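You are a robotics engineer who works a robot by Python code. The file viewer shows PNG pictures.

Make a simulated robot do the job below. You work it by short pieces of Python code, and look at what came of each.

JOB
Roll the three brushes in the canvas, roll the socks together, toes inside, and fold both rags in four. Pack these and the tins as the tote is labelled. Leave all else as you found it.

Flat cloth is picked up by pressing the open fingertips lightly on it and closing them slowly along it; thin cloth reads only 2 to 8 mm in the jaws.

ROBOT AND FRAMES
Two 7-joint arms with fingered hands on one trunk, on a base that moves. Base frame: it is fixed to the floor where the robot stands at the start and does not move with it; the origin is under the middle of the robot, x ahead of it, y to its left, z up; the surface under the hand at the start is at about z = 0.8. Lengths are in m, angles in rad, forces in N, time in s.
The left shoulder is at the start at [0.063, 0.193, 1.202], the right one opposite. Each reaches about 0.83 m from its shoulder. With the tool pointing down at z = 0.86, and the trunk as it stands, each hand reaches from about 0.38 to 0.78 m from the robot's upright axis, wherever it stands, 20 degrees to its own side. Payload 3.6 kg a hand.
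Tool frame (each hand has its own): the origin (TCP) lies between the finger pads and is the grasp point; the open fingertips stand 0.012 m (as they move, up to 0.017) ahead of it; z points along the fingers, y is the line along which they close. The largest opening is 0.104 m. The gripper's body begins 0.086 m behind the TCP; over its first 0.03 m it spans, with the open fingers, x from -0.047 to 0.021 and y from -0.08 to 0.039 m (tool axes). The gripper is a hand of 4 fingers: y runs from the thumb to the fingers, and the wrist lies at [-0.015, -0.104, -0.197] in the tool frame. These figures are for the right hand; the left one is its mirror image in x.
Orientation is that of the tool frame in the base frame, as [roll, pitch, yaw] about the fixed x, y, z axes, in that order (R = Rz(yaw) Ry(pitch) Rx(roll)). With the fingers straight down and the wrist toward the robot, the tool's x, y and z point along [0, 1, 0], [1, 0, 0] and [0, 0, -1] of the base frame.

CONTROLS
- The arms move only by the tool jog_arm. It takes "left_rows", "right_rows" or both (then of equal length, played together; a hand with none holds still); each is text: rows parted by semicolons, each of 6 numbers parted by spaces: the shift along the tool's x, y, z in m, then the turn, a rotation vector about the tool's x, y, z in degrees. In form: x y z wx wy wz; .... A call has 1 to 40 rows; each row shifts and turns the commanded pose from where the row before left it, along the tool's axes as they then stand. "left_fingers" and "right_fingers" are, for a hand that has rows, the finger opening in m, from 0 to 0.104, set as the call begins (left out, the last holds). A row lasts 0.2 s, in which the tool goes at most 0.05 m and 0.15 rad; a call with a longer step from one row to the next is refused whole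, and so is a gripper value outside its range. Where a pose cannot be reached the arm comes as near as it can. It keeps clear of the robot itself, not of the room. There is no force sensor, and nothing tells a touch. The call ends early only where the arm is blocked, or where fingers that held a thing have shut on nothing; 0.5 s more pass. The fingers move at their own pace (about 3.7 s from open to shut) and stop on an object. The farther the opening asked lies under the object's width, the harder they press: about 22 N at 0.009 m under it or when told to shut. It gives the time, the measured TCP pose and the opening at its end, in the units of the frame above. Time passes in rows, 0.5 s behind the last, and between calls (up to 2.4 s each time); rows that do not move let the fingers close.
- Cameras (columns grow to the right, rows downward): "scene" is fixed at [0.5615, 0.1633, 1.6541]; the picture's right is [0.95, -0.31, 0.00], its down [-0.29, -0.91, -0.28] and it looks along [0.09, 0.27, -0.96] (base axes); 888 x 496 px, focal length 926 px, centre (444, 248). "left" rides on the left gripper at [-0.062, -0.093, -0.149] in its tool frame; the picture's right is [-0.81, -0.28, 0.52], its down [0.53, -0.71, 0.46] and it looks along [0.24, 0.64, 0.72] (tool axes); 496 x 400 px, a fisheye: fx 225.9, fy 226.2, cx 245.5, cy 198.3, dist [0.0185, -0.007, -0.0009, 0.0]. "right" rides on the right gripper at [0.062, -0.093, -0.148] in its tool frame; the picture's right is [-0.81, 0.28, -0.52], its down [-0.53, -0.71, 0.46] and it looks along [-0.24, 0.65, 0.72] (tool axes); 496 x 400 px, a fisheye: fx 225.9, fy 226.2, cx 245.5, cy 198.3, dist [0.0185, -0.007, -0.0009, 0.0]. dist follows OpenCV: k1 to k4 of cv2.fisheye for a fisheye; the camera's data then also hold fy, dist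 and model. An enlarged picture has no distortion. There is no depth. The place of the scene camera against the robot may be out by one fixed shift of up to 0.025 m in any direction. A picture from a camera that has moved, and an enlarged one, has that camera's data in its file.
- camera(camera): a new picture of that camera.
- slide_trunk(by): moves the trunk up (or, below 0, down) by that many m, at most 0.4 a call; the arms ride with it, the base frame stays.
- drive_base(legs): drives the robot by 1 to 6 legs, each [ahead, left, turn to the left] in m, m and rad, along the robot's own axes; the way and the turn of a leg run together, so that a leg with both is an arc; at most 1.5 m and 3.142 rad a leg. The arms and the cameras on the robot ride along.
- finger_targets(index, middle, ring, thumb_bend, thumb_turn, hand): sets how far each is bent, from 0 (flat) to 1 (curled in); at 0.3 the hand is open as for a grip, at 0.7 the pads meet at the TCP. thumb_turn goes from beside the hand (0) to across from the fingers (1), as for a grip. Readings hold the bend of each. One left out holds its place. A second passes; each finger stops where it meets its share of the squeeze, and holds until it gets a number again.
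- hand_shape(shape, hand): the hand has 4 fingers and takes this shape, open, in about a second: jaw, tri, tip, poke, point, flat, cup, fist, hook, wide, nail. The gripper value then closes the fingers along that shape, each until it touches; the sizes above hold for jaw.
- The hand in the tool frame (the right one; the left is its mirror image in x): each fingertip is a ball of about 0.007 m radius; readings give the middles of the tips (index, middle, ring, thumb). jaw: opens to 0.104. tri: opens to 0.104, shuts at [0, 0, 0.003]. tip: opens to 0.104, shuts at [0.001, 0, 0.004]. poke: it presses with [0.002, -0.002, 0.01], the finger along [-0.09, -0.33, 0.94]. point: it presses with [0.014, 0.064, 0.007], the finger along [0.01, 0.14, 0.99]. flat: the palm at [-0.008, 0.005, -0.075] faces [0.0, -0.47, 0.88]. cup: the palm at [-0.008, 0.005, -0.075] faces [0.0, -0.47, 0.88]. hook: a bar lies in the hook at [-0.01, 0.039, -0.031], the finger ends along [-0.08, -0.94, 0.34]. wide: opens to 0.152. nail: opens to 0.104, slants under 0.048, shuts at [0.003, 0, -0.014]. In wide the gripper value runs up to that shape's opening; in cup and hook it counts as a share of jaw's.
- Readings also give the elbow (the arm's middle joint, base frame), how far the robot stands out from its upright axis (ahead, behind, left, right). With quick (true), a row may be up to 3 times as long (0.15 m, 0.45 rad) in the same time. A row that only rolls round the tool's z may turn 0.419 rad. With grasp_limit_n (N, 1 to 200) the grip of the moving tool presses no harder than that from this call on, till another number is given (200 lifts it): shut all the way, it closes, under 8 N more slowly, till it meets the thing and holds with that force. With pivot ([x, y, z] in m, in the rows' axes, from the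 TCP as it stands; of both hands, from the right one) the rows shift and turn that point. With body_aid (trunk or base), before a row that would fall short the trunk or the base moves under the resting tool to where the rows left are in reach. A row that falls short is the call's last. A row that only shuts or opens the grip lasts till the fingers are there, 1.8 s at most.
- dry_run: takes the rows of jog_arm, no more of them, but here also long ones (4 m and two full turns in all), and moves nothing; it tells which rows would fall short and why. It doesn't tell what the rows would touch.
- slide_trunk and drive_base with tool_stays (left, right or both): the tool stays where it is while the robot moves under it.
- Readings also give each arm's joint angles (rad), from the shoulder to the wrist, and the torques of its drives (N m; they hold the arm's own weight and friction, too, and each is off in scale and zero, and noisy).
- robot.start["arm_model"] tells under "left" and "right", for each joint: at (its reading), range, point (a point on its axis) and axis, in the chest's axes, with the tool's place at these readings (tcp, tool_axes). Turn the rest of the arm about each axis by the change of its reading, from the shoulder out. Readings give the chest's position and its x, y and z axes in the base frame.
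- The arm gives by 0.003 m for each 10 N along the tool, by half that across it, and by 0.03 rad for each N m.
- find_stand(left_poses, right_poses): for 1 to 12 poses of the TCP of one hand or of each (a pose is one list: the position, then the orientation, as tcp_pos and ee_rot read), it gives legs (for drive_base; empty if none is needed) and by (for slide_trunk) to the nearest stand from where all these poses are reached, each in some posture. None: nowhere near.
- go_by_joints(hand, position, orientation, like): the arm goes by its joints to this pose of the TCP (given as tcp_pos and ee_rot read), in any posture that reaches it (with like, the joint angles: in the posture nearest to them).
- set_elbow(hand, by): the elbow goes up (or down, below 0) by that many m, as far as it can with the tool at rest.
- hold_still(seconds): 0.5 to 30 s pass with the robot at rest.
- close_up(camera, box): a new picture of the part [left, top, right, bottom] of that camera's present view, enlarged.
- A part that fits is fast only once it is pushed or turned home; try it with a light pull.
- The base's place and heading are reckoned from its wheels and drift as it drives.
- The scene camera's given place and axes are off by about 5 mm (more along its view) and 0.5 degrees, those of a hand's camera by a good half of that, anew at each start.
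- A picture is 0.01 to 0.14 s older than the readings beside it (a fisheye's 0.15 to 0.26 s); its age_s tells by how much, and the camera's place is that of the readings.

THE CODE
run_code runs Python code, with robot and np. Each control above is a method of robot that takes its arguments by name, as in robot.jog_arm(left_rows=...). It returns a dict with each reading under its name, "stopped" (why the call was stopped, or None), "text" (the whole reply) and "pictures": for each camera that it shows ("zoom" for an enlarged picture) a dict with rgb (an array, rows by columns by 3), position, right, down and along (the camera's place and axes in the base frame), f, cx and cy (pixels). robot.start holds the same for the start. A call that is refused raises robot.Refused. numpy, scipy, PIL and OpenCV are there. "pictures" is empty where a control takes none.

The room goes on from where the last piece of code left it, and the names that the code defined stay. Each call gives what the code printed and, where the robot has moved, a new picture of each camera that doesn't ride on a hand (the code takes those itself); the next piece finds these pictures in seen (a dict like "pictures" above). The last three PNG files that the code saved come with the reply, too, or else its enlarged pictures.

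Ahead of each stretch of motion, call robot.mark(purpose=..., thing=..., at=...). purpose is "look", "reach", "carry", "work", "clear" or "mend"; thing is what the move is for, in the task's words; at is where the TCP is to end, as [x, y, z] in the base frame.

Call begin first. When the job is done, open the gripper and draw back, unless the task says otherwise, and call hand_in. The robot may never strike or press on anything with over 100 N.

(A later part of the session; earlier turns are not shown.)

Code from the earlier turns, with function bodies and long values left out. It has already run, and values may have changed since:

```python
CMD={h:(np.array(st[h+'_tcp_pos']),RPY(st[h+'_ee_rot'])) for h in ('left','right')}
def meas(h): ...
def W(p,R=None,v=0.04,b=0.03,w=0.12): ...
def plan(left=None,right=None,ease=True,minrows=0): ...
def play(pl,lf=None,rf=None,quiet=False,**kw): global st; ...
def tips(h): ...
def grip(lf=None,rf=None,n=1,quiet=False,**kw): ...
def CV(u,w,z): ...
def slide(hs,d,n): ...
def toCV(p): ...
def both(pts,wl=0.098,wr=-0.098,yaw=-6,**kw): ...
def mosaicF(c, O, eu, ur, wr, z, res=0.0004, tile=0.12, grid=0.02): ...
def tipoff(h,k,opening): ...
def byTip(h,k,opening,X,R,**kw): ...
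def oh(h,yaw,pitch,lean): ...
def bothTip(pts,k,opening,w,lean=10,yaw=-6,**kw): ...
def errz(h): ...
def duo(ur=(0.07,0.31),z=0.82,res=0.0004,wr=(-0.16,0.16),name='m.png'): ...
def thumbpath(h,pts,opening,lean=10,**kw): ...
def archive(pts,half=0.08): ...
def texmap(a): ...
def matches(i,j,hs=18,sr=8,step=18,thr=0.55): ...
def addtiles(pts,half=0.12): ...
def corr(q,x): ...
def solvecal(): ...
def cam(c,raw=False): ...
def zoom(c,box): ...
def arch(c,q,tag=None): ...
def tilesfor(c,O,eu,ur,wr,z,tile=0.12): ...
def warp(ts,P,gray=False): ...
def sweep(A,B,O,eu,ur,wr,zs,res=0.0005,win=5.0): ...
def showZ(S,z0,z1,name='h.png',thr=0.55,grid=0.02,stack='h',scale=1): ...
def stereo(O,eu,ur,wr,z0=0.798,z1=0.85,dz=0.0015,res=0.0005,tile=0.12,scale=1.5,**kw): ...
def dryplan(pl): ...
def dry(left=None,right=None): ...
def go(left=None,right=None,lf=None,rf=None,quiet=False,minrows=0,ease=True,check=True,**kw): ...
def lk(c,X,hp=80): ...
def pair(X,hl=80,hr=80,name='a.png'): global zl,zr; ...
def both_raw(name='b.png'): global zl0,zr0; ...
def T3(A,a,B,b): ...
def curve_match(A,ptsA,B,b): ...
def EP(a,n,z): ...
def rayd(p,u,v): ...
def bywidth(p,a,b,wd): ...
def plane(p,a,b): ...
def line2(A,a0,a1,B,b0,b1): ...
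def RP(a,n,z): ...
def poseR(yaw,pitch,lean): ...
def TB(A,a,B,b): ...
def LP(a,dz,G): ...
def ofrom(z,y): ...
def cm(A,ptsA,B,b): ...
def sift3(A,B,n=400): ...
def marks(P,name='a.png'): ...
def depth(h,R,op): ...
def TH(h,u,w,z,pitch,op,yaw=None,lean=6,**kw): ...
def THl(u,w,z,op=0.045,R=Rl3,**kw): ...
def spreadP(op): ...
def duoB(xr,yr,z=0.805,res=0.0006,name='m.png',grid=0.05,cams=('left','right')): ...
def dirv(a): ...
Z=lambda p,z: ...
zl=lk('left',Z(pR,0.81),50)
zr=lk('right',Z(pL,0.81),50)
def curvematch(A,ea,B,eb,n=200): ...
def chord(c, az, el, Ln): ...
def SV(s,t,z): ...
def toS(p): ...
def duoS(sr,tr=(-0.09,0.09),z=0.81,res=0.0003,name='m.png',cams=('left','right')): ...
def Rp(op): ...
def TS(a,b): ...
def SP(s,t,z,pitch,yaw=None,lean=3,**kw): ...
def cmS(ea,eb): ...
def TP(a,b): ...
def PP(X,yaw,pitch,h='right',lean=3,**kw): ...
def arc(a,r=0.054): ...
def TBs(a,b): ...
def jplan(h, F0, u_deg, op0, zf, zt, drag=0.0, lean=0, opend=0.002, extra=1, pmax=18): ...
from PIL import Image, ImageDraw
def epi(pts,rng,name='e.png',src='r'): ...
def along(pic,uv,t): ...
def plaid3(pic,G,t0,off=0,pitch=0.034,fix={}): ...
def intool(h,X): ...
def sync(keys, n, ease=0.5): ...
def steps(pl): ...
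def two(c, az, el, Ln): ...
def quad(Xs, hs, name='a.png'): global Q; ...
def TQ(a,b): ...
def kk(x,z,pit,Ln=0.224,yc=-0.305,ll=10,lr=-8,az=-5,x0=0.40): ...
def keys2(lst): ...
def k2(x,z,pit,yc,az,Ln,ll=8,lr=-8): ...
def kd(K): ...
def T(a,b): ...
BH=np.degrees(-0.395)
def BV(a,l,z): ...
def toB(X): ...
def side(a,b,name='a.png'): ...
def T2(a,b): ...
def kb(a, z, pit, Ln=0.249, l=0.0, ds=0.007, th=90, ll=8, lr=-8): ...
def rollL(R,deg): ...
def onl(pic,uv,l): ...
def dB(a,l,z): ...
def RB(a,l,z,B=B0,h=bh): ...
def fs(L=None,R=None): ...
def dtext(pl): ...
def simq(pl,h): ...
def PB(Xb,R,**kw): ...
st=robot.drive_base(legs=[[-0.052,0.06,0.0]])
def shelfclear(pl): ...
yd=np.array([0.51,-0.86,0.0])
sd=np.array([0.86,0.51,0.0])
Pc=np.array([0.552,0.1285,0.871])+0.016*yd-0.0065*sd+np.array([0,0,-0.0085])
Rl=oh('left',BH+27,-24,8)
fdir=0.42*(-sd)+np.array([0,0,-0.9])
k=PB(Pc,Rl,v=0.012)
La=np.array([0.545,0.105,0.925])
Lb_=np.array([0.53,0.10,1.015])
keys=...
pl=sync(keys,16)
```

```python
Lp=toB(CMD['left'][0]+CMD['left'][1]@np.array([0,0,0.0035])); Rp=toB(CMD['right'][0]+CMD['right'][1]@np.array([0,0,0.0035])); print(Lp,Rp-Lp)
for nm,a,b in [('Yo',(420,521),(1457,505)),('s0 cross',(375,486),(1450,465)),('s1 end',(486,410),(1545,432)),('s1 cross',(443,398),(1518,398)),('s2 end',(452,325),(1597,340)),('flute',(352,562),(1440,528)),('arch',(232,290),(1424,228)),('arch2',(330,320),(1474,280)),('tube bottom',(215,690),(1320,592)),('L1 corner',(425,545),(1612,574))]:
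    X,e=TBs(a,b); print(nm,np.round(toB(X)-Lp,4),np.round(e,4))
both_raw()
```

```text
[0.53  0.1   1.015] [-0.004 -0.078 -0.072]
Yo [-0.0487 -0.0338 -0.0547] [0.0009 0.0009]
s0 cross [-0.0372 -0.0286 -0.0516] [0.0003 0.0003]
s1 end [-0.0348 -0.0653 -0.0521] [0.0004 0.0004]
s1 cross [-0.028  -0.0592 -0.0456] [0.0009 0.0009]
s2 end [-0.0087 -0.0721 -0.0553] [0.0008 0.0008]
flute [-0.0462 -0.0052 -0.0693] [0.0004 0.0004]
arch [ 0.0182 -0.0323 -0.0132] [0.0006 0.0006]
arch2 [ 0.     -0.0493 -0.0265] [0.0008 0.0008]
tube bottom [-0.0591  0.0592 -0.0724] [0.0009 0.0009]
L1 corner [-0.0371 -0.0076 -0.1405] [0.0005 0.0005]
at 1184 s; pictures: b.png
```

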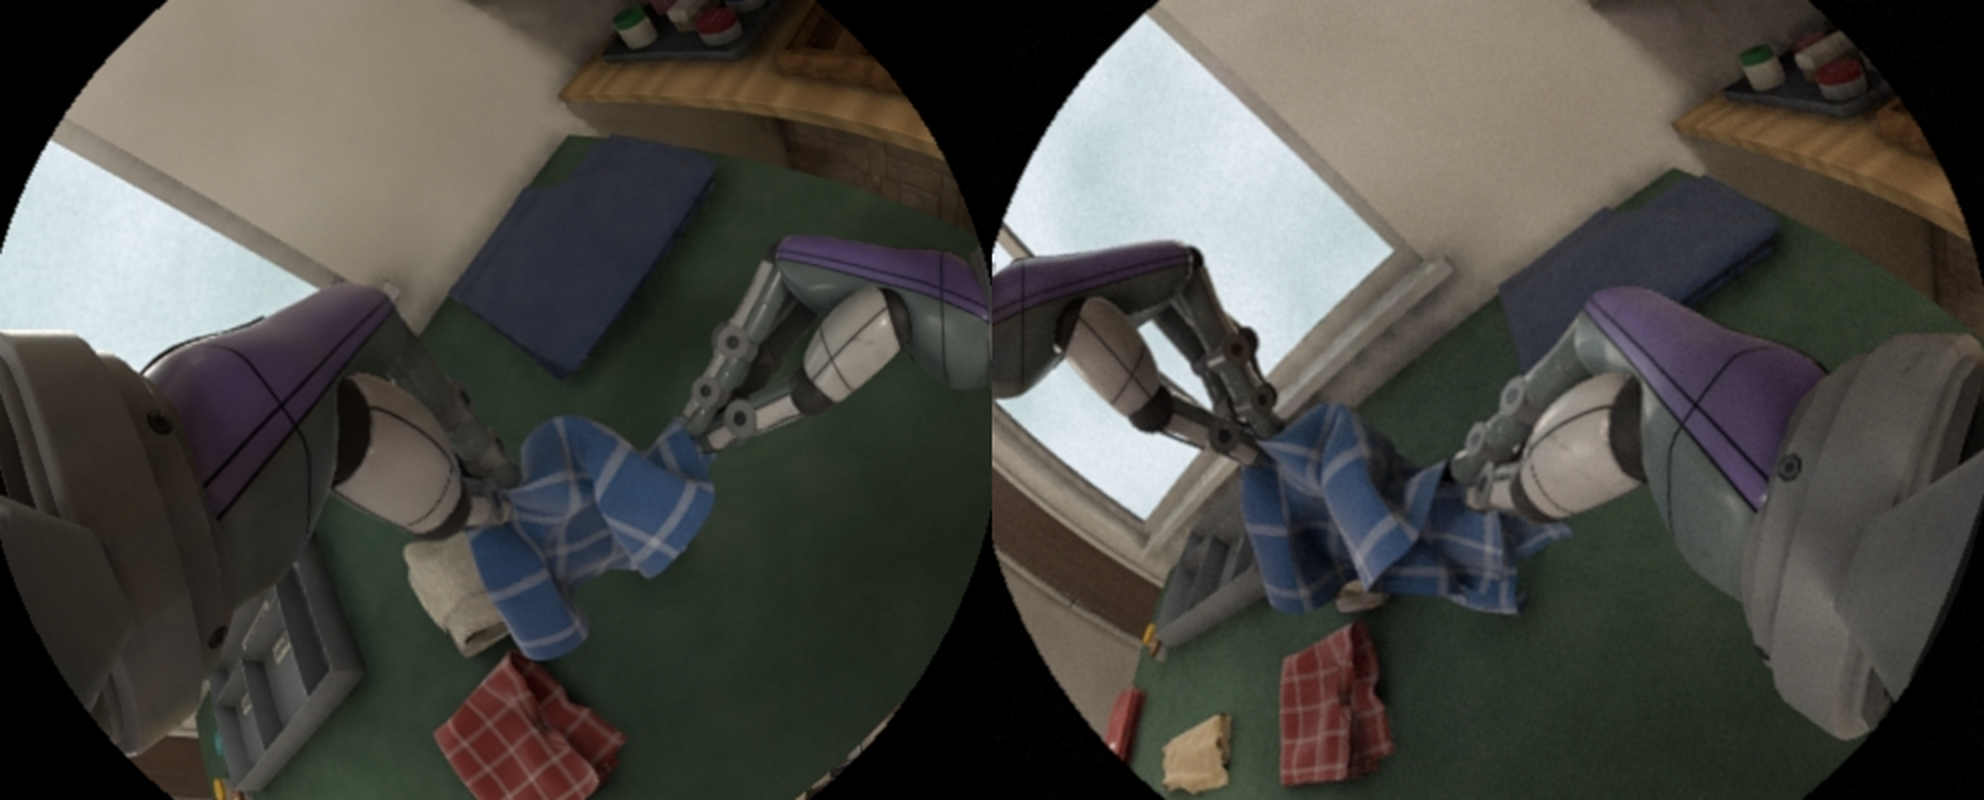

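```python
p,R=CMD['right']
p2=p+dB(0.0,-0.055,-0.012)
robot.mark(purpose='mend',thing='blue rag',at=[float(x) for x in p2])
try:
    pl=sync({'right':[W(p+dB(0,-0.001,-0.001),R),W(p+dB(0,-0.012,-0.008),R),W(p2,R)]},10)
    play(pl,rf=0.014)
except RuntimeError as e: print(e)
pair(BV(*(Lp+np.array([0,-0.03,-0.08]))),110,105)
```

```text
left: p=[ 0.4601 -0.5872  1.0182] err=[ 0.1 -0.5 -0.2]mm 0.2deg open=0.0 q=[ 2.19  0.76 -1.73  2.12  1.01 -1.61  1.49]
right: p=[ 0.4036 -0.7114  0.9326] err=[-0.3 -1.1  0.5]mm 0.3deg open=0.0147 q=[ 1.57  0.79 -1.66  1.71  0.62  0.06  2.  ]
t 1186.9 stopped None chest [0.0026, -0.4502, 1.2085] base [-0.0336, -0.4207, -0.612]
right pic starts at col 992 (992, 992, 3) (992, 992, 3)
at 1188 s; pictures: scene, a.png
```

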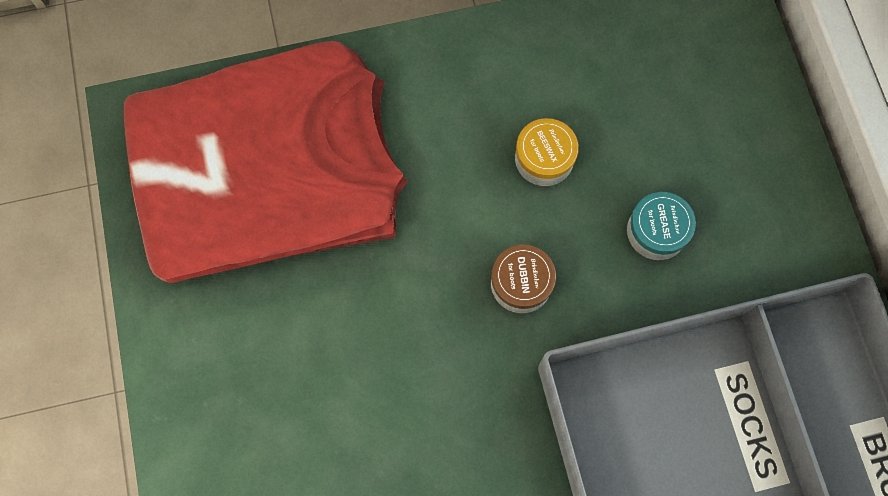

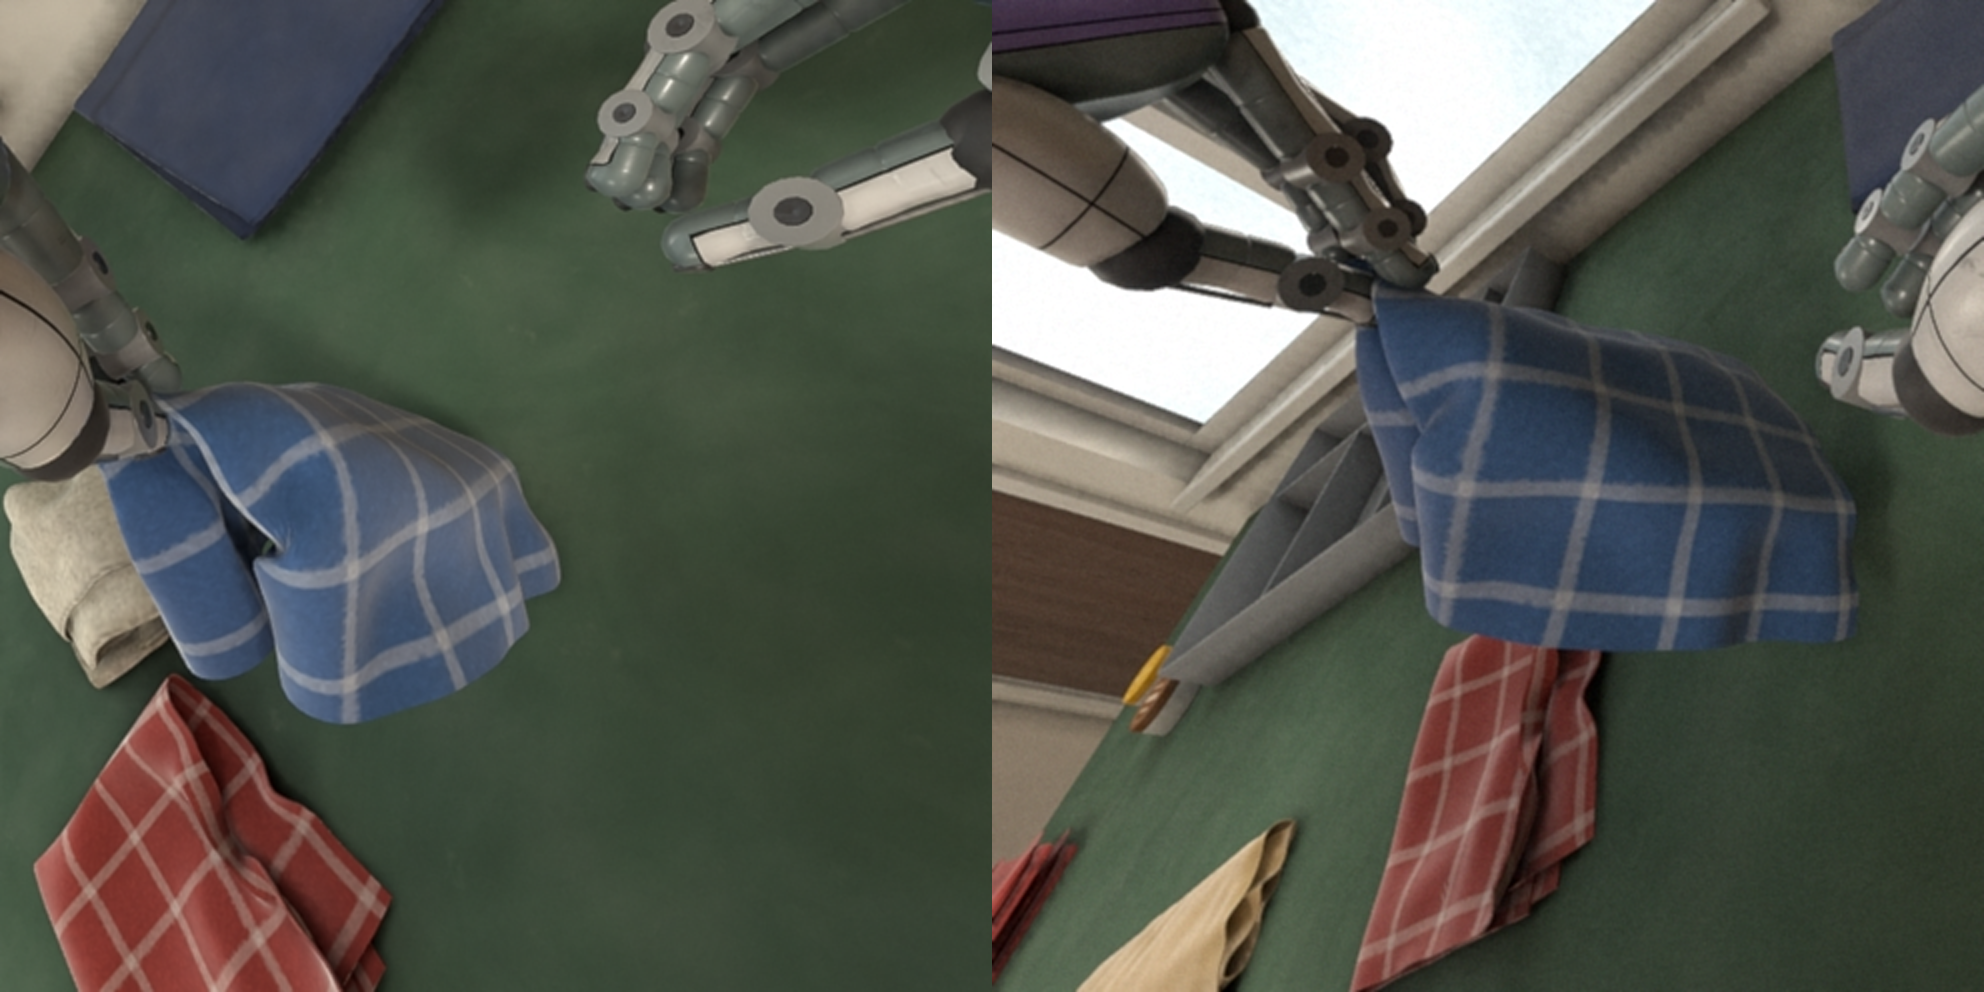

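```python
for nm,a,b in [('s1 end',(350,722),(1552,645)),('c(1,4)',(350,690),(1560,605)),('c(1,3)',(350,570),(1590,492)),('c(1,2)',(325,438),(1600,385)),('s0?',(285,680),(1440,590)),('s2 end',(460,686),(1665,648)),('c(2,4)',(440,636),(1675,602)),('L4 corner',(558,585),(1850,635)),('tube bottom',(215,678),(1410,542))]:
    X,e=TBs(a,b); print(nm,np.round(toB(X)-Lp,4),np.round(e,4))
for nm,a,b in [('c(1,4)',(350,690),(1443,592)),('c(1,3)',(350,570),(1465,488)),('c(1,2)',(325,438),(1492,375)),('c(2,4)',(440,636),(1562,603)),('s1 end',(350,722),(1442,628))]:
    X,e=TBs(a,b); print('alt',nm,np.round(toB(X)-Lp,4),np.round(e,4))
```

```text
s1 end [-0.0766  0.0474 -0.1306] [0.0004 0.0004]
c(1,4) [-0.067   0.038  -0.1224] [0.0024 0.0024]
c(1,3) [-0.0368  0.0083 -0.1008] [0.0044 0.0044]
c(1,2) [-0.0063 -0.0148 -0.0761] [0.0015 0.0015]
s0? [-0.0679  0.0351 -0.0756] [0.0036 0.0036]
s2 end [-0.0749  0.0129 -0.1578] [0.0047 0.0047]
c(2,4) [-0.0599  0.0088 -0.1533] [0.004 0.004]
L4 corner [-0.0557 -0.0276 -0.2181] [0.004 0.004]
tube bottom [-0.0579  0.052  -0.0641] [0.0011 0.0011]
alt c(1,4) [-0.0744  0.0128 -0.0685] [0.0001 0.0001]
alt c(1,3) [-0.0514 -0.0108 -0.0509] [0.0008 0.0008]
alt c(1,2) [-0.0238 -0.028  -0.0356] [0.0003 0.0003]
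alt c(2,4) [-0.0699 -0.0087 -0.0977] [0.0002 0.0002]
alt s1 end [-0.0814  0.0209 -0.0767] [0.0009 0.0009]
at 1188 s; pictures: none, as the robot has not moved
```

```python
L2=np.array([0.55,0.10,1.04])
keys={'left':[PB(L2,oh('left',BH+28,-8,-38))],'right':[PB(L2+np.array([-0.045,-0.14,-0.11]),oh('right',BH-18,0,85))]}
pl=sync(keys,12); print(dtext(pl),shelfclear(pl)); steps(pl)
def camsep(pl):
    return min(np.linalg.norm((a[0]+a[1]@np.array([-0.062,-0.093,-0.149]))-(b[0]+b[1]@np.array([0.062,-0.093,-0.148]))) for a,b in zip(pl.get('left',[CMD['left']]*40),pl.get('right',[CMD['right']]*40)))
print(camsep(pl), np.round(simq(pl,'left')[-1],2), np.round(simq(pl,'right')[-1],2))
```

```text
['every row is in reach'] 0.13771197433387297
left max step 0.0034 max rot 0.074
right max step 0.0024 max rot 0.034
dist [0.162 0.163 0.165 0.167 0.17  0.173 0.175 0.178 0.181 0.183 0.185 0.187]
0.19070179879192556 [ 2.28  0.28 -1.92  1.4   1.41 -2.    1.43  0.    0.  ] [ 0.82  0.71 -0.9   1.82  0.45 -0.01  1.8   0.    0.  ]
at 1189 s; pictures: scene
```

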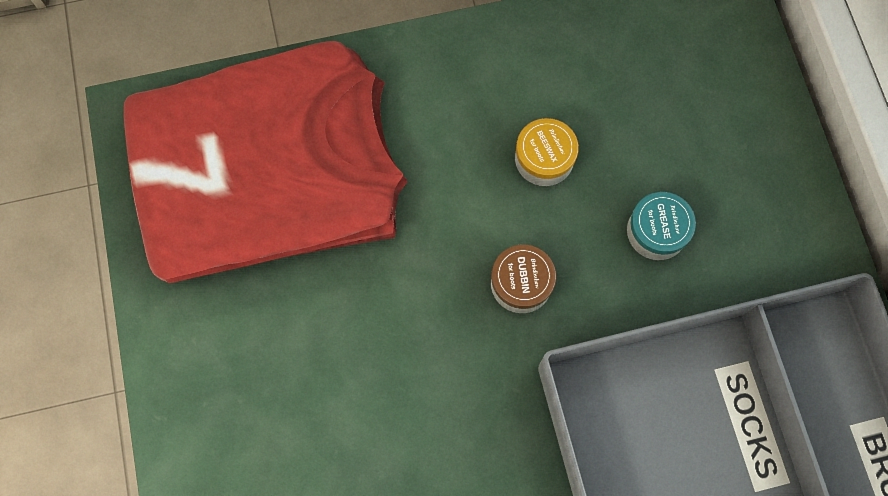

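```python
keys={'left':[PB(L2,oh('left',BH+27,-5,-35))],'right':[PB(L2+np.array([-0.045,-0.14,-0.11]),oh('right',BH-18,0,85))]}
pl=sync(keys,12); print(dtext(pl))
robot.mark(purpose='mend',thing='blue rag',at=[float(x) for x in BV(*L2)])
try: play(pl)
except RuntimeError as e: print(e)
Lp=L2
pair(BV(*(Lp+np.array([-0.02,-0.02,-0.1]))),100,95)
```

```text
['every row is in reach']
left: p=[ 0.4797 -0.5958  1.0431] err=[0.6 0.  0.2]mm 0.2deg open=0.0 q=[ 2.35  0.28 -2.    1.48  1.45 -1.91  1.51]
right: p=[ 0.3817 -0.7088  0.9308] err=[ 0.6 -0.4  0.5]mm 0.4deg open=0.0147 q=[ 0.83  0.71 -0.91  1.81  0.65  0.    1.6 ]
t 1191.9 stopped None chest [0.0023, -0.4499, 1.21] base [-0.0336, -0.4207, -0.612]
right pic starts at col 992 (992, 992, 3) (992, 992, 3)
at 1193 s; pictures: scene, a.png
```

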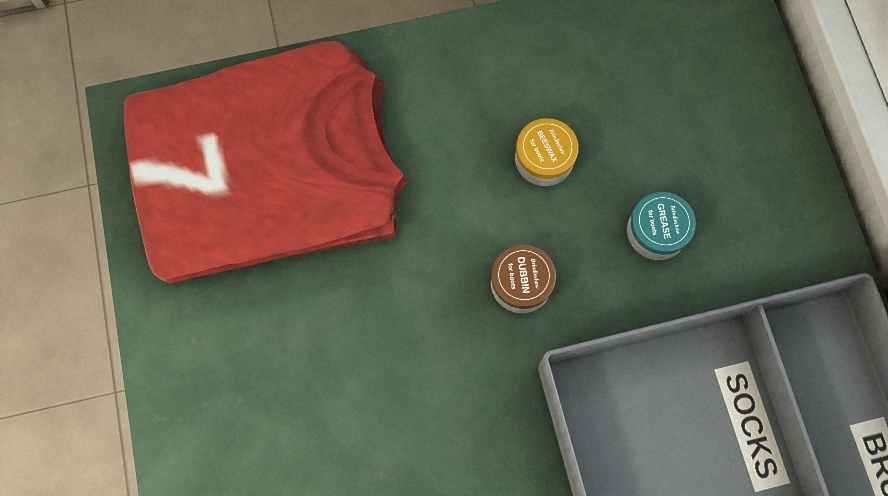

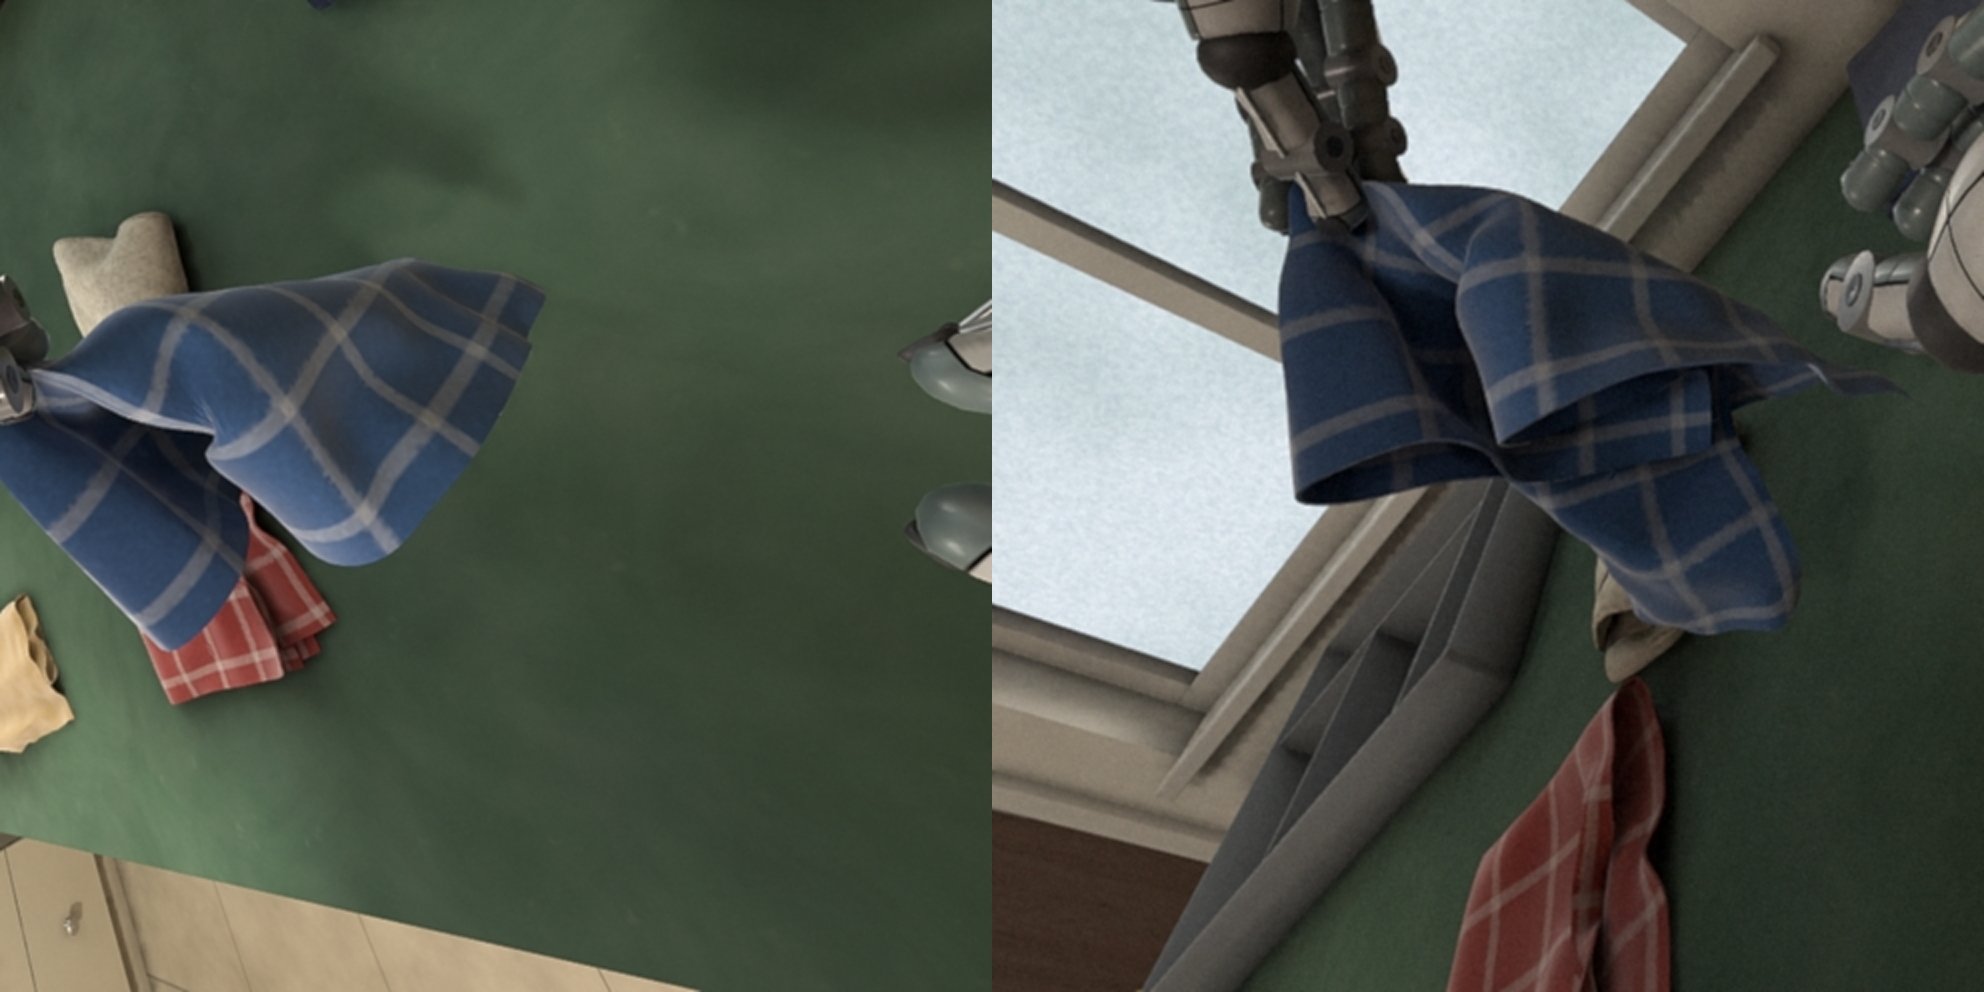

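```python
for nm,a,b in [('c(1,4)',(367,512),(1545,372)),('c(1,3)',(287,408),(1530,268)),('c(2,4)',(430,420),(1665,348)),('c(2,3)',(340,330),(1637,272)),('c(3,4)',(478,350),(1765,345)),('L4 corner',(546,293),(1908,394)),('apex',(330,562),(1500,440)),('X1 end',(170,650),(1300,500)),('kink',(213,435),(1460,285))]:
    X,e=TBs(a,b); print(nm,np.round(toB(X)-Lp,4),np.round(e,4))
print(np.round(toB(zr['position'])-Lp,3),np.round(toB(zl['position'])-Lp,3))
for t in (0.2,0.22,0.24,0.26,0.28): print(t,np.round(toB(along(zr,(1710-992,370),t))-Lp,3),np.round(np.linalg.norm(toB(along(zr,(1710-992,370),t))-Lp),3))
z=lk('right',BV(*(Lp+np.array([-0.04,-0.03,-0.1]))),55); Image.fromarray(np.clip(255*(z['rgb']/255.)**0.6,0,255).astype(np.uint8)).resize((1400,1400),Image.LANCZOS).save('a.png')
```

```text
c(1,4) [-0.0536 -0.0447 -0.073 ] [0.0005 0.0005]
c(1,3) [-0.0244 -0.0421 -0.0552] [0.0008 0.0008]
c(2,4) [-0.0343 -0.0528 -0.1009] [0.0004 0.0004]
c(2,3) [-0.0062 -0.0429 -0.086 ] [0.0009 0.0009]
c(3,4) [-0.0177 -0.0565 -0.1323] [0.0002 0.0002]
L4 corner [-0.0026 -0.0549 -0.1974] [0.0002 0.0002]
apex [-0.0676 -0.0293 -0.0734] [0.0004 0.0004]
X1 end [-0.0863  0.0047 -0.0399] [0.0004 0.0004]
kink [-0.0292 -0.0261 -0.0421] [0.0014 0.0014]
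[-0.18  -0.253 -0.032] [-0.011 -0.162  0.097]
0.2 [-0.069 -0.1   -0.097] 0.155
0.22 [-0.057 -0.085 -0.103] 0.146
0.24 [-0.046 -0.07  -0.11 ] 0.138
0.26 [-0.035 -0.054 -0.117] 0.133
0.28 [-0.024 -0.039 -0.123] 0.131
at 1195 s; pictures: a.png
```

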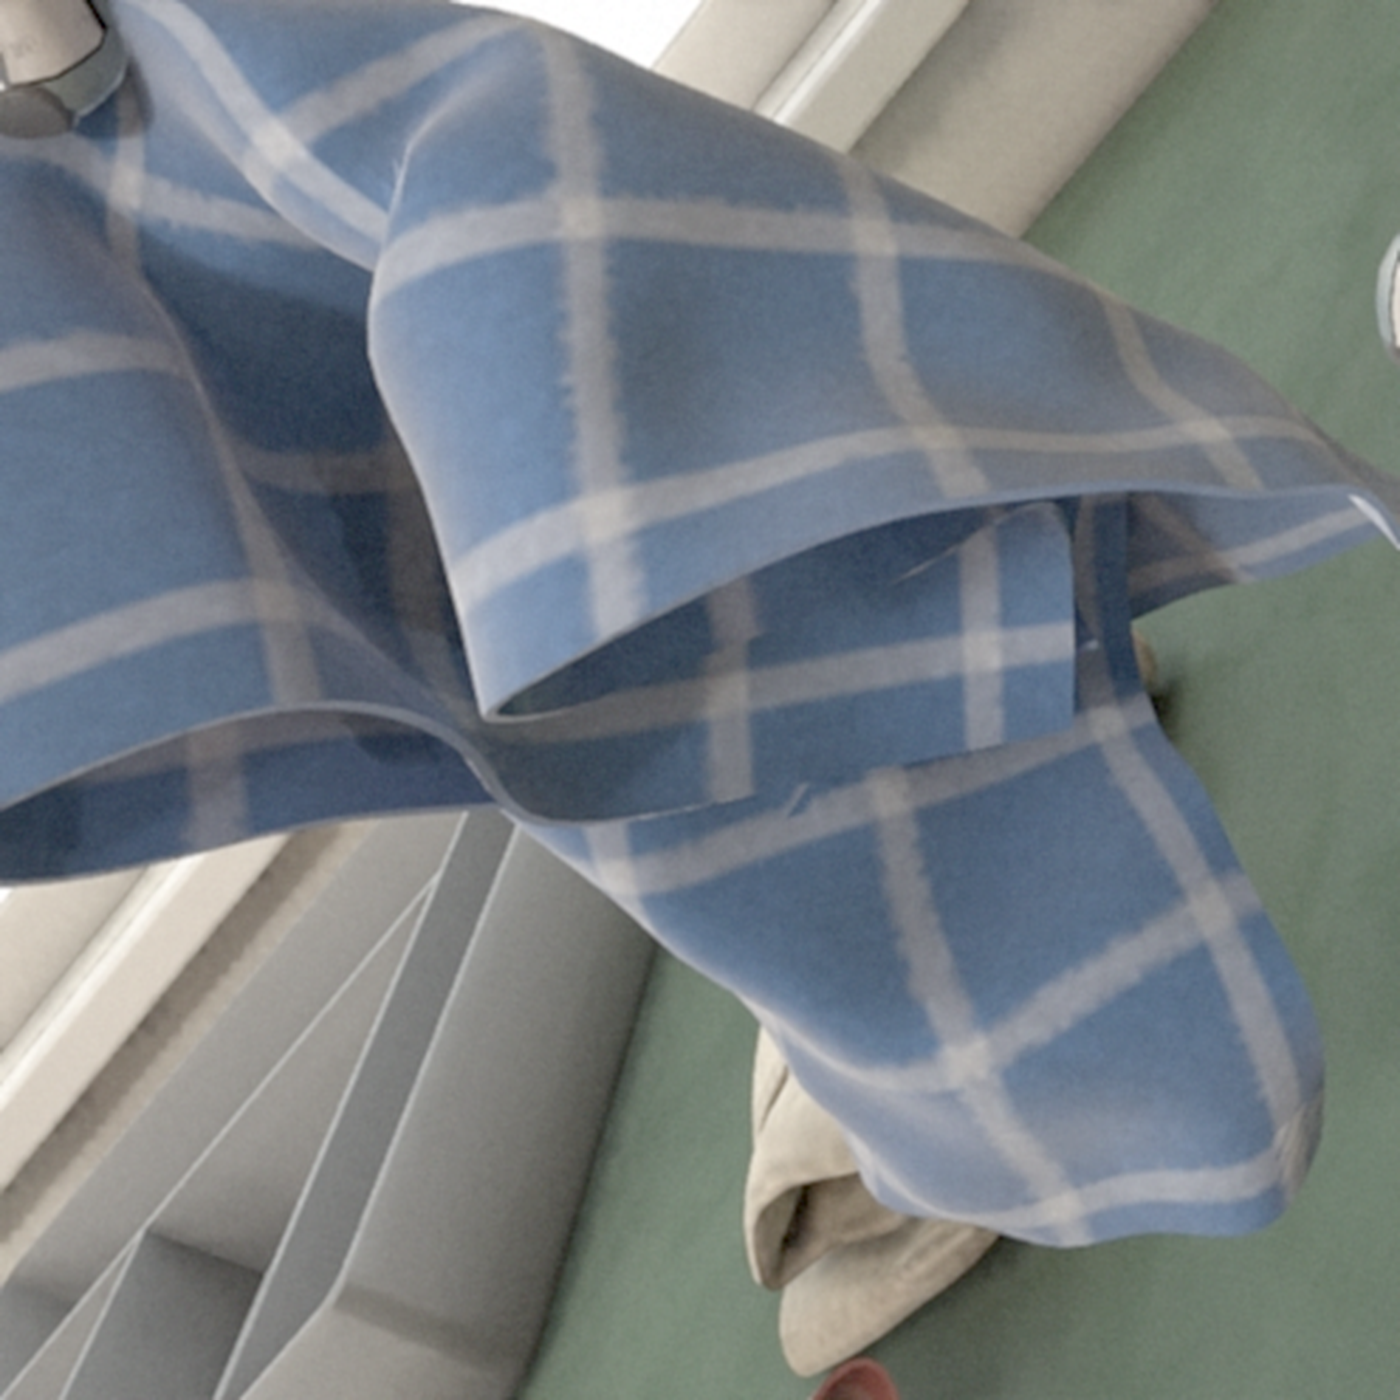

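```python
L3=np.array([0.60,0.08,1.04])
for yl,pt,ln in ((30,28,-30),(38,28,-25)):
  keys={'left':[PB(L3,oh('left',BH+yl,pt,ln))],'right':[PB(L3+np.array([-0.095,-0.075,-0.11]),oh('right',BH-52,0,88))]}
  pl=sync(keys,12); print(dtext(pl),shelfclear(pl),camsep(pl), np.round(simq(pl,'left')[-1],2), np.round(simq(pl,'right')[-1],2))
```

```text
['every row is in reach'] 0.18985250782863197 0.224926220266792 [ 2.31  0.06 -2.18  1.41  1.16 -1.99  1.88  0.    0.  ] [ 0.15 -0.27 -0.32  1.93 -0.11 -0.18  1.32  0.    0.  ]
['every row is in reach'] 0.18985250782863197 0.22844489518679648 [ 2.31  0.05 -2.19  1.35  1.22 -2.    1.96  0.    0.  ] [ 0.15 -0.27 -0.32  1.93 -0.11 -0.18  1.32  0.    0.  ]
at 1197 s; pictures: scene
```

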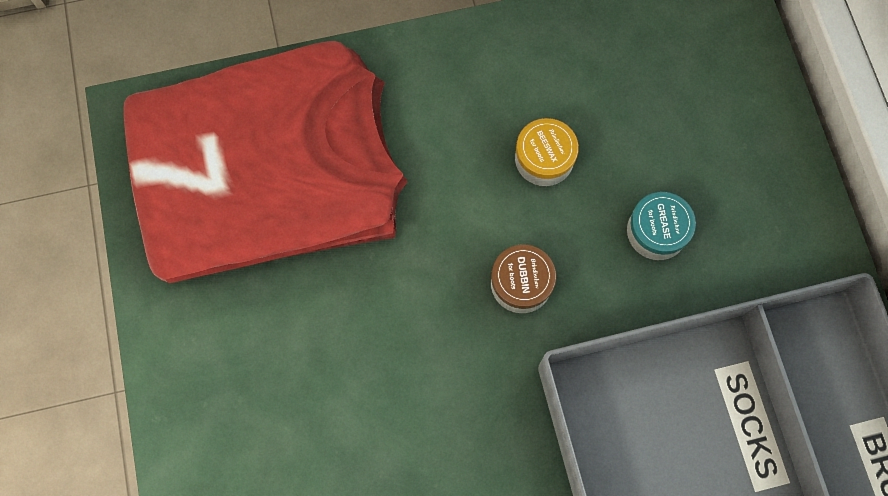

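```python
keys={'left':[PB(L3,oh('left',BH+29,28,-28))],'right':[PB(L3+np.array([-0.095,-0.08,-0.11]),oh('right',BH-48,0,86))]}
pl=sync(keys,13); print(dtext(pl))
robot.mark(purpose='mend',thing='blue rag',at=[float(x) for x in BV(*L3)])
try: play(pl,rf=0.028)
except RuntimeError as e: print(e)
Lp=L3
def pairg(X,hl,hr,g=0.7):
    pair(X,hl,hr); a=np.array(Image.open('a.png')).astype(float); Image.fromarray((255*(a/255)**g).astype(np.uint8)).save('a.png')
pairg(BV(*(Lp+np.array([-0.02,-0.02,-0.1]))),100,85)
```

```text
['every row is in reach']
left: p=[ 0.5164 -0.6334  1.0432] err=[ 0.5 -0.1  0.5]mm 0.2deg open=0.0 q=[ 2.37  0.06 -2.23  1.47  1.19 -1.93  1.92]
right: p=[ 0.3961 -0.6709  0.9303] err=[ 0.7 -0.9  0.1]mm 0.2deg open=0.0298 q=[ 0.41  0.21 -0.68  1.96 -0.85 -0.51  2.49]
t 1200.7 stopped None chest [0.0025, -0.45, 1.2096] base [-0.0336, -0.4206, -0.612]
right pic starts at col 992 (992, 992, 3) (992, 992, 3)
at 1201 s; pictures: scene, a.png
```

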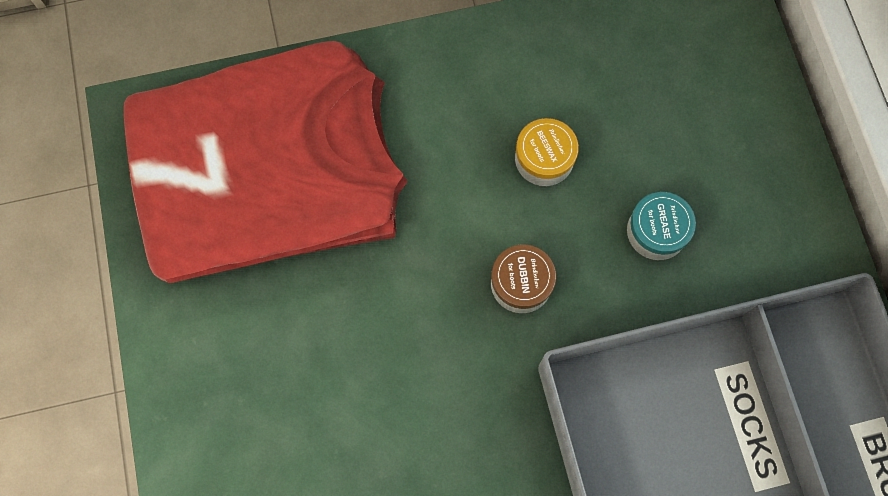

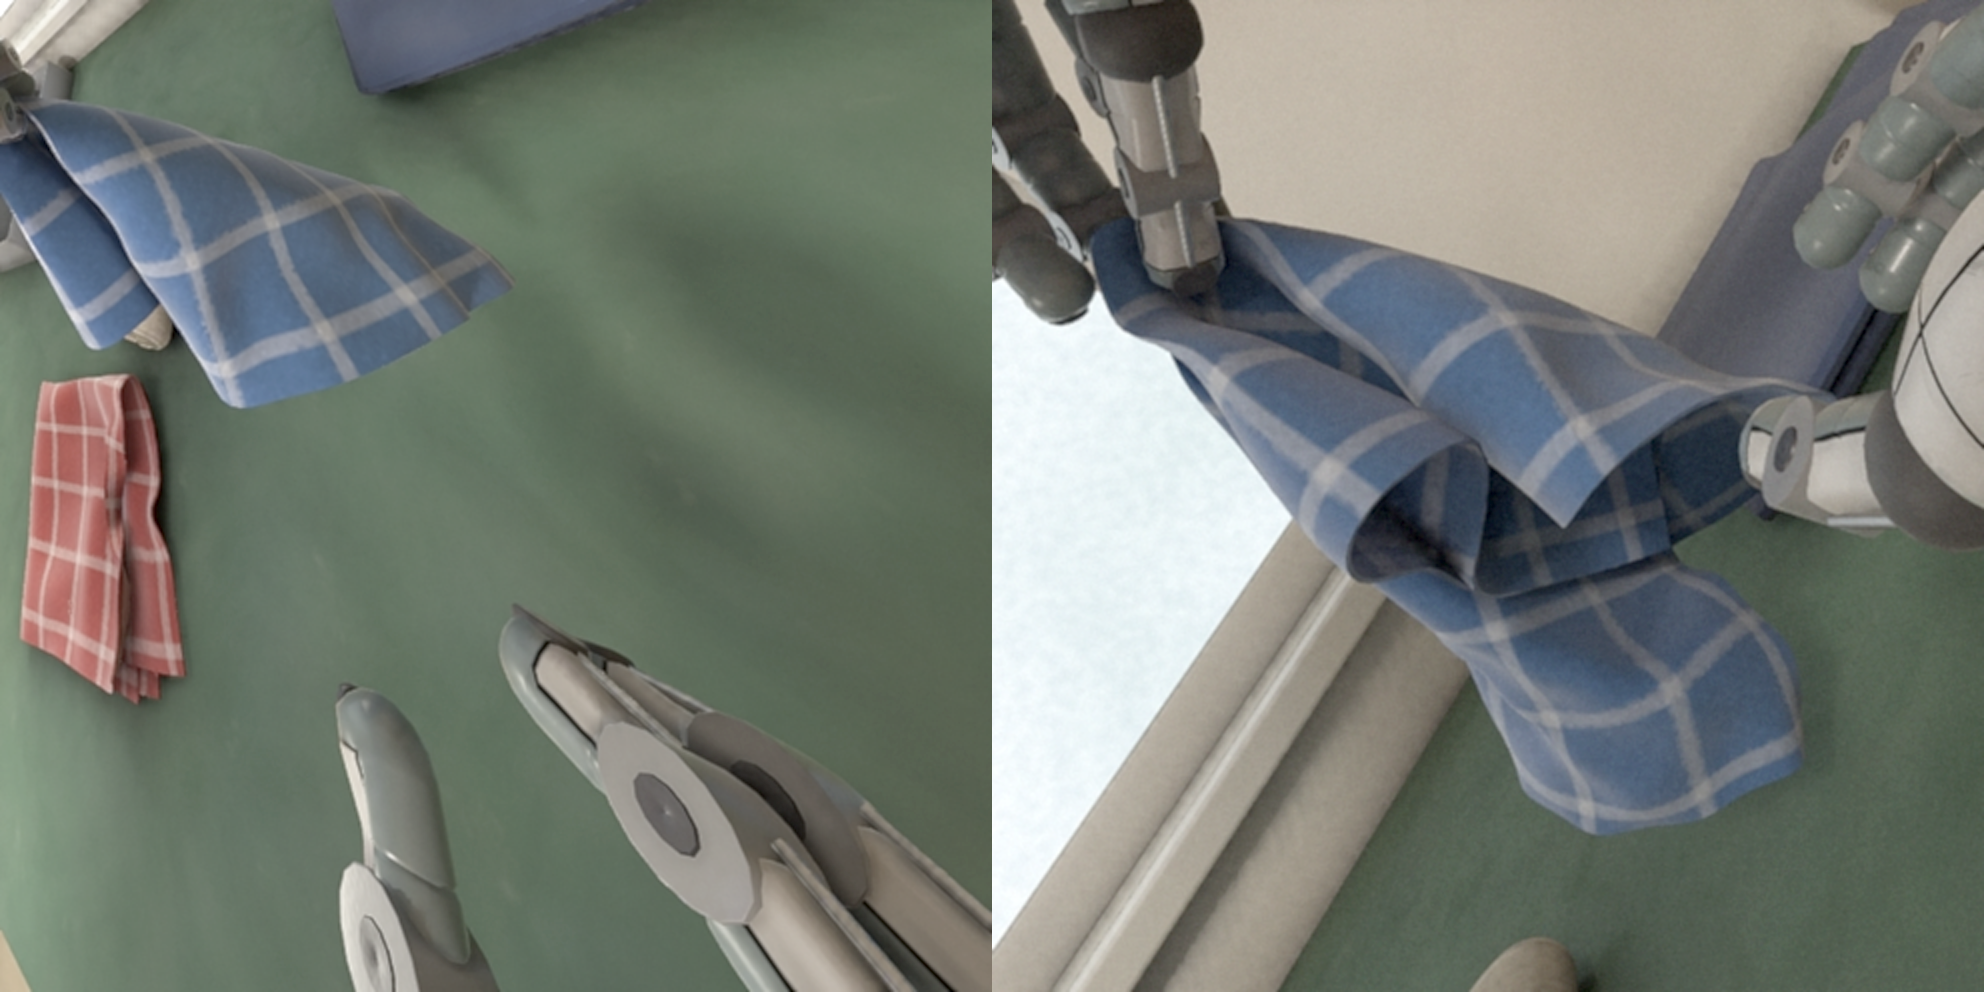

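```python
for nm,a,b in [('apex',(228,402),(1565,525)),('s1 end',(240,407),(1598,470)),('c(1,4)',(222,368),(1578,428)),('c(1,3)',(190,262),(1510,318)),('c(2,4)',(325,330),(1690,380)),('s2 end',(350,378),(1712,398)),('X1 end',(95,348),(1350,560))]:
    X,e=TBs(a,b); print(nm,np.round(toB(X)-Lp,4),np.round(e,4))
print(np.round(toB(zr['position'])-Lp,3),np.round(toB(zl['position'])-Lp,3))
for t in (0.24,0.26,0.28,0.30): print(t,np.round(toB(along(zr,(1657-992,440),t))-Lp,3),np.round(np.linalg.norm(toB(along(zr,(1657-992,440),t))-Lp),3))
z=lk('right',BV(*(Lp+np.array([-0.03,-0.02,-0.11]))),40); Image.fromarray(np.clip(255*(z['rgb']/255.)**0.55,0,255).astype(np.uint8)).resize((1400,1400),Image.LANCZOS).save('a.png')
```

```text
apex [-0.0672 -0.0168 -0.1026] [0.0033 0.0033]
s1 end [-0.0661 -0.028  -0.0999] [0.0007 0.0007]
c(1,4) [-0.0578 -0.0295 -0.0921] [0.0009 0.0009]
c(1,3) [-0.0328 -0.0344 -0.0695] [0.0012 0.0012]
c(2,4) [-0.0357 -0.0453 -0.1143] [0.0006 0.0006]
s2 end [-0.0459 -0.0483 -0.1188] [0.0009 0.0009]
X1 end [-0.0701  0.01   -0.0684] [0.0012 0.0012]
[-0.27  -0.11  -0.034] [-0.052 -0.176  0.05 ]
0.24 [-0.055 -0.035 -0.11 ] 0.128
0.26 [-0.037 -0.029 -0.117] 0.126
0.28 [-0.019 -0.023 -0.123] 0.127
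0.3 [-0.001 -0.017 -0.129] 0.13
at 1202 s; pictures: a.png
```

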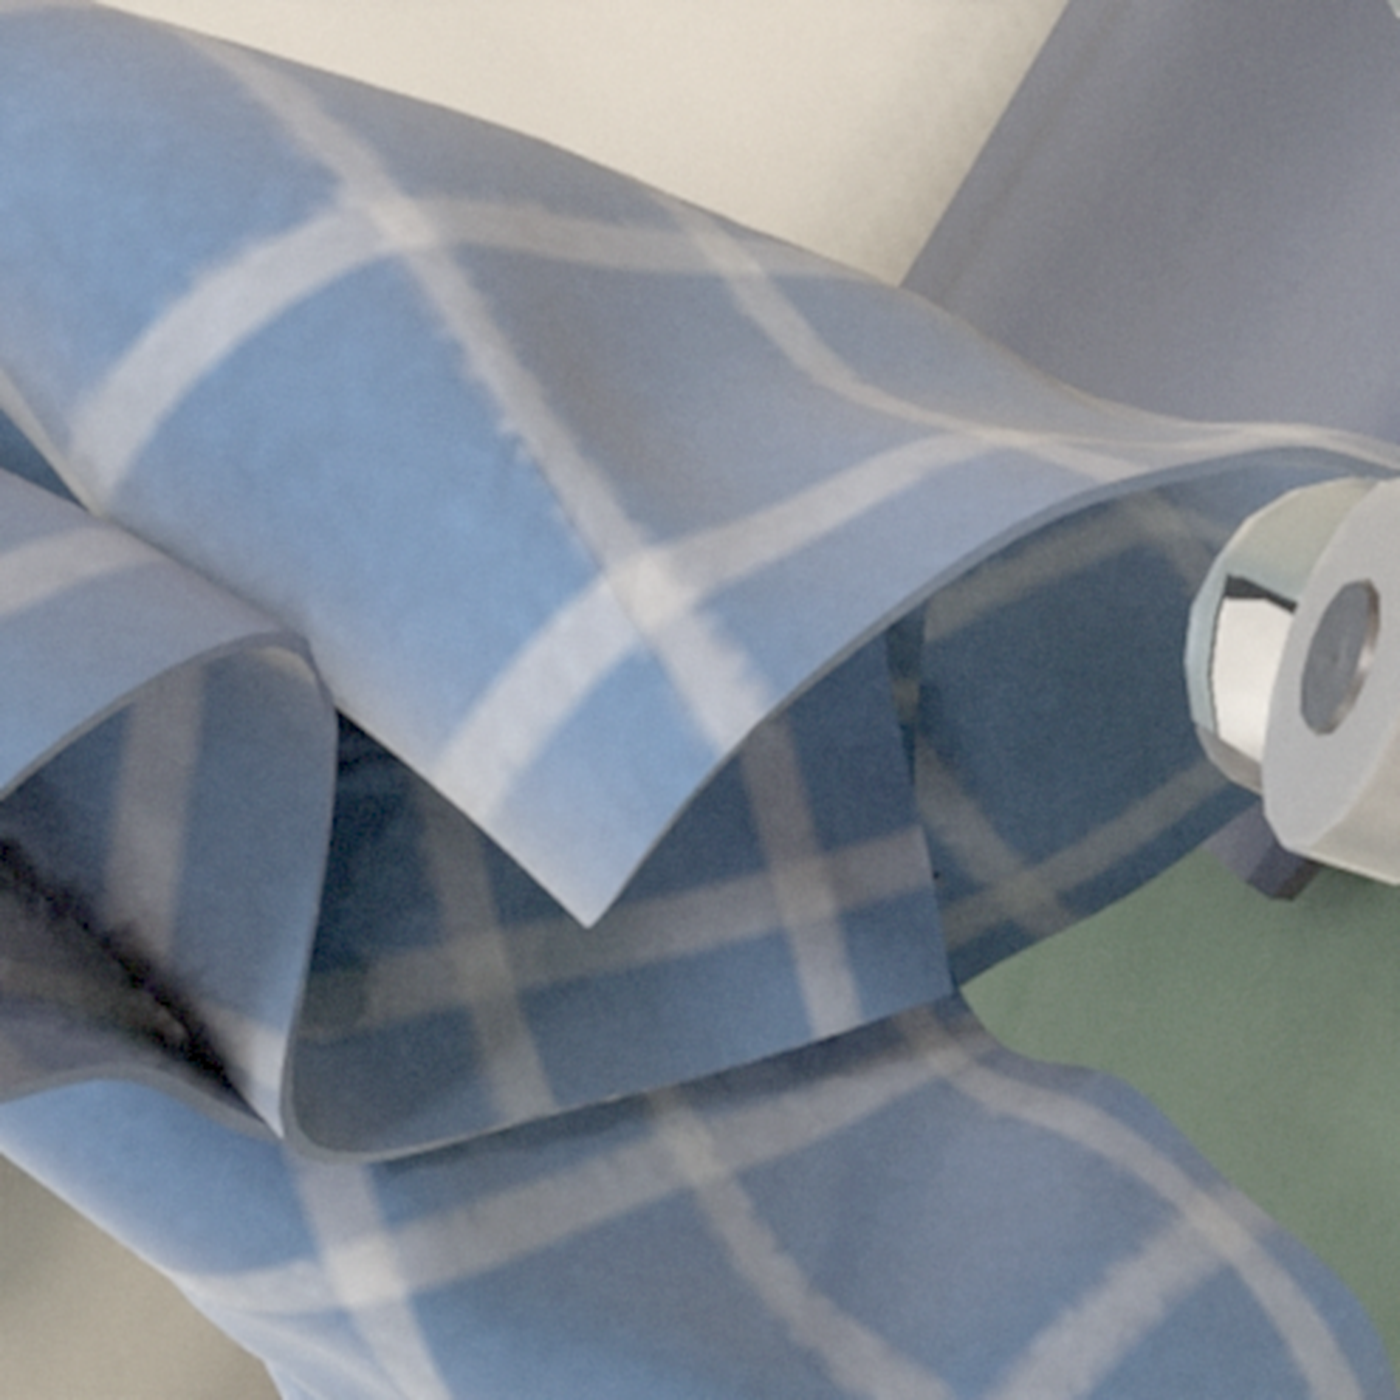

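```python
keys={'right':[PB(L3+np.array([-0.075,-0.068,-0.145]),oh('right',BH-48,4,102))]}
pl=sync(keys,8); print(dtext(pl))
p,R=pl['right'][-1]; print(np.round(p+R@np.array([-0.015,-0.104,-0.197]),3))
robot.mark(purpose='look',thing='blue rag',at=[float(x) for x in p])
try: play(pl)
except RuntimeError as e: print(e)
pairg(BV(*(Lp+np.array([-0.03,-0.02,-0.11]))),100,60,0.55)
```

```text
["right hand would fall short: row 4, 5, 6, 7, 8 (row 4: the arm would meet the robot's body; short by 0.003 m and 0.017 rad; another posture of the arm reaches the last po"]
[ 0.207 -0.635  0.832]
STOPPED stopped in row 5 (right hand): the arm was blocked; the commanded pose is now the measured one
left: p=[ 0.5163 -0.6337  1.0432] err=[ 0.4 -0.4  0.5]mm 0.1deg open=0.0 q=[ 2.36  0.06 -2.23  1.47  1.19 -1.93  1.92]
right: p=[ 0.4051 -0.6701  0.9135] err=[-13.5  -3.5  19.2]mm 9.8deg open=0.0298 q=[ 0.27 -0.07 -0.41  1.79 -1.32 -0.07  2.74]
t 1203.5 stopped stopped in row 5 (right hand): the arm was blocked; the commanded pose is now the measured one chest [0.0025, -0.4498, 1.2096] base [-0.0336, -0.4206, -0.612]
stopped
right pic starts at col 992 (992, 992, 3) (992, 992, 3)
at 1204 s; pictures: scene, a.png
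```

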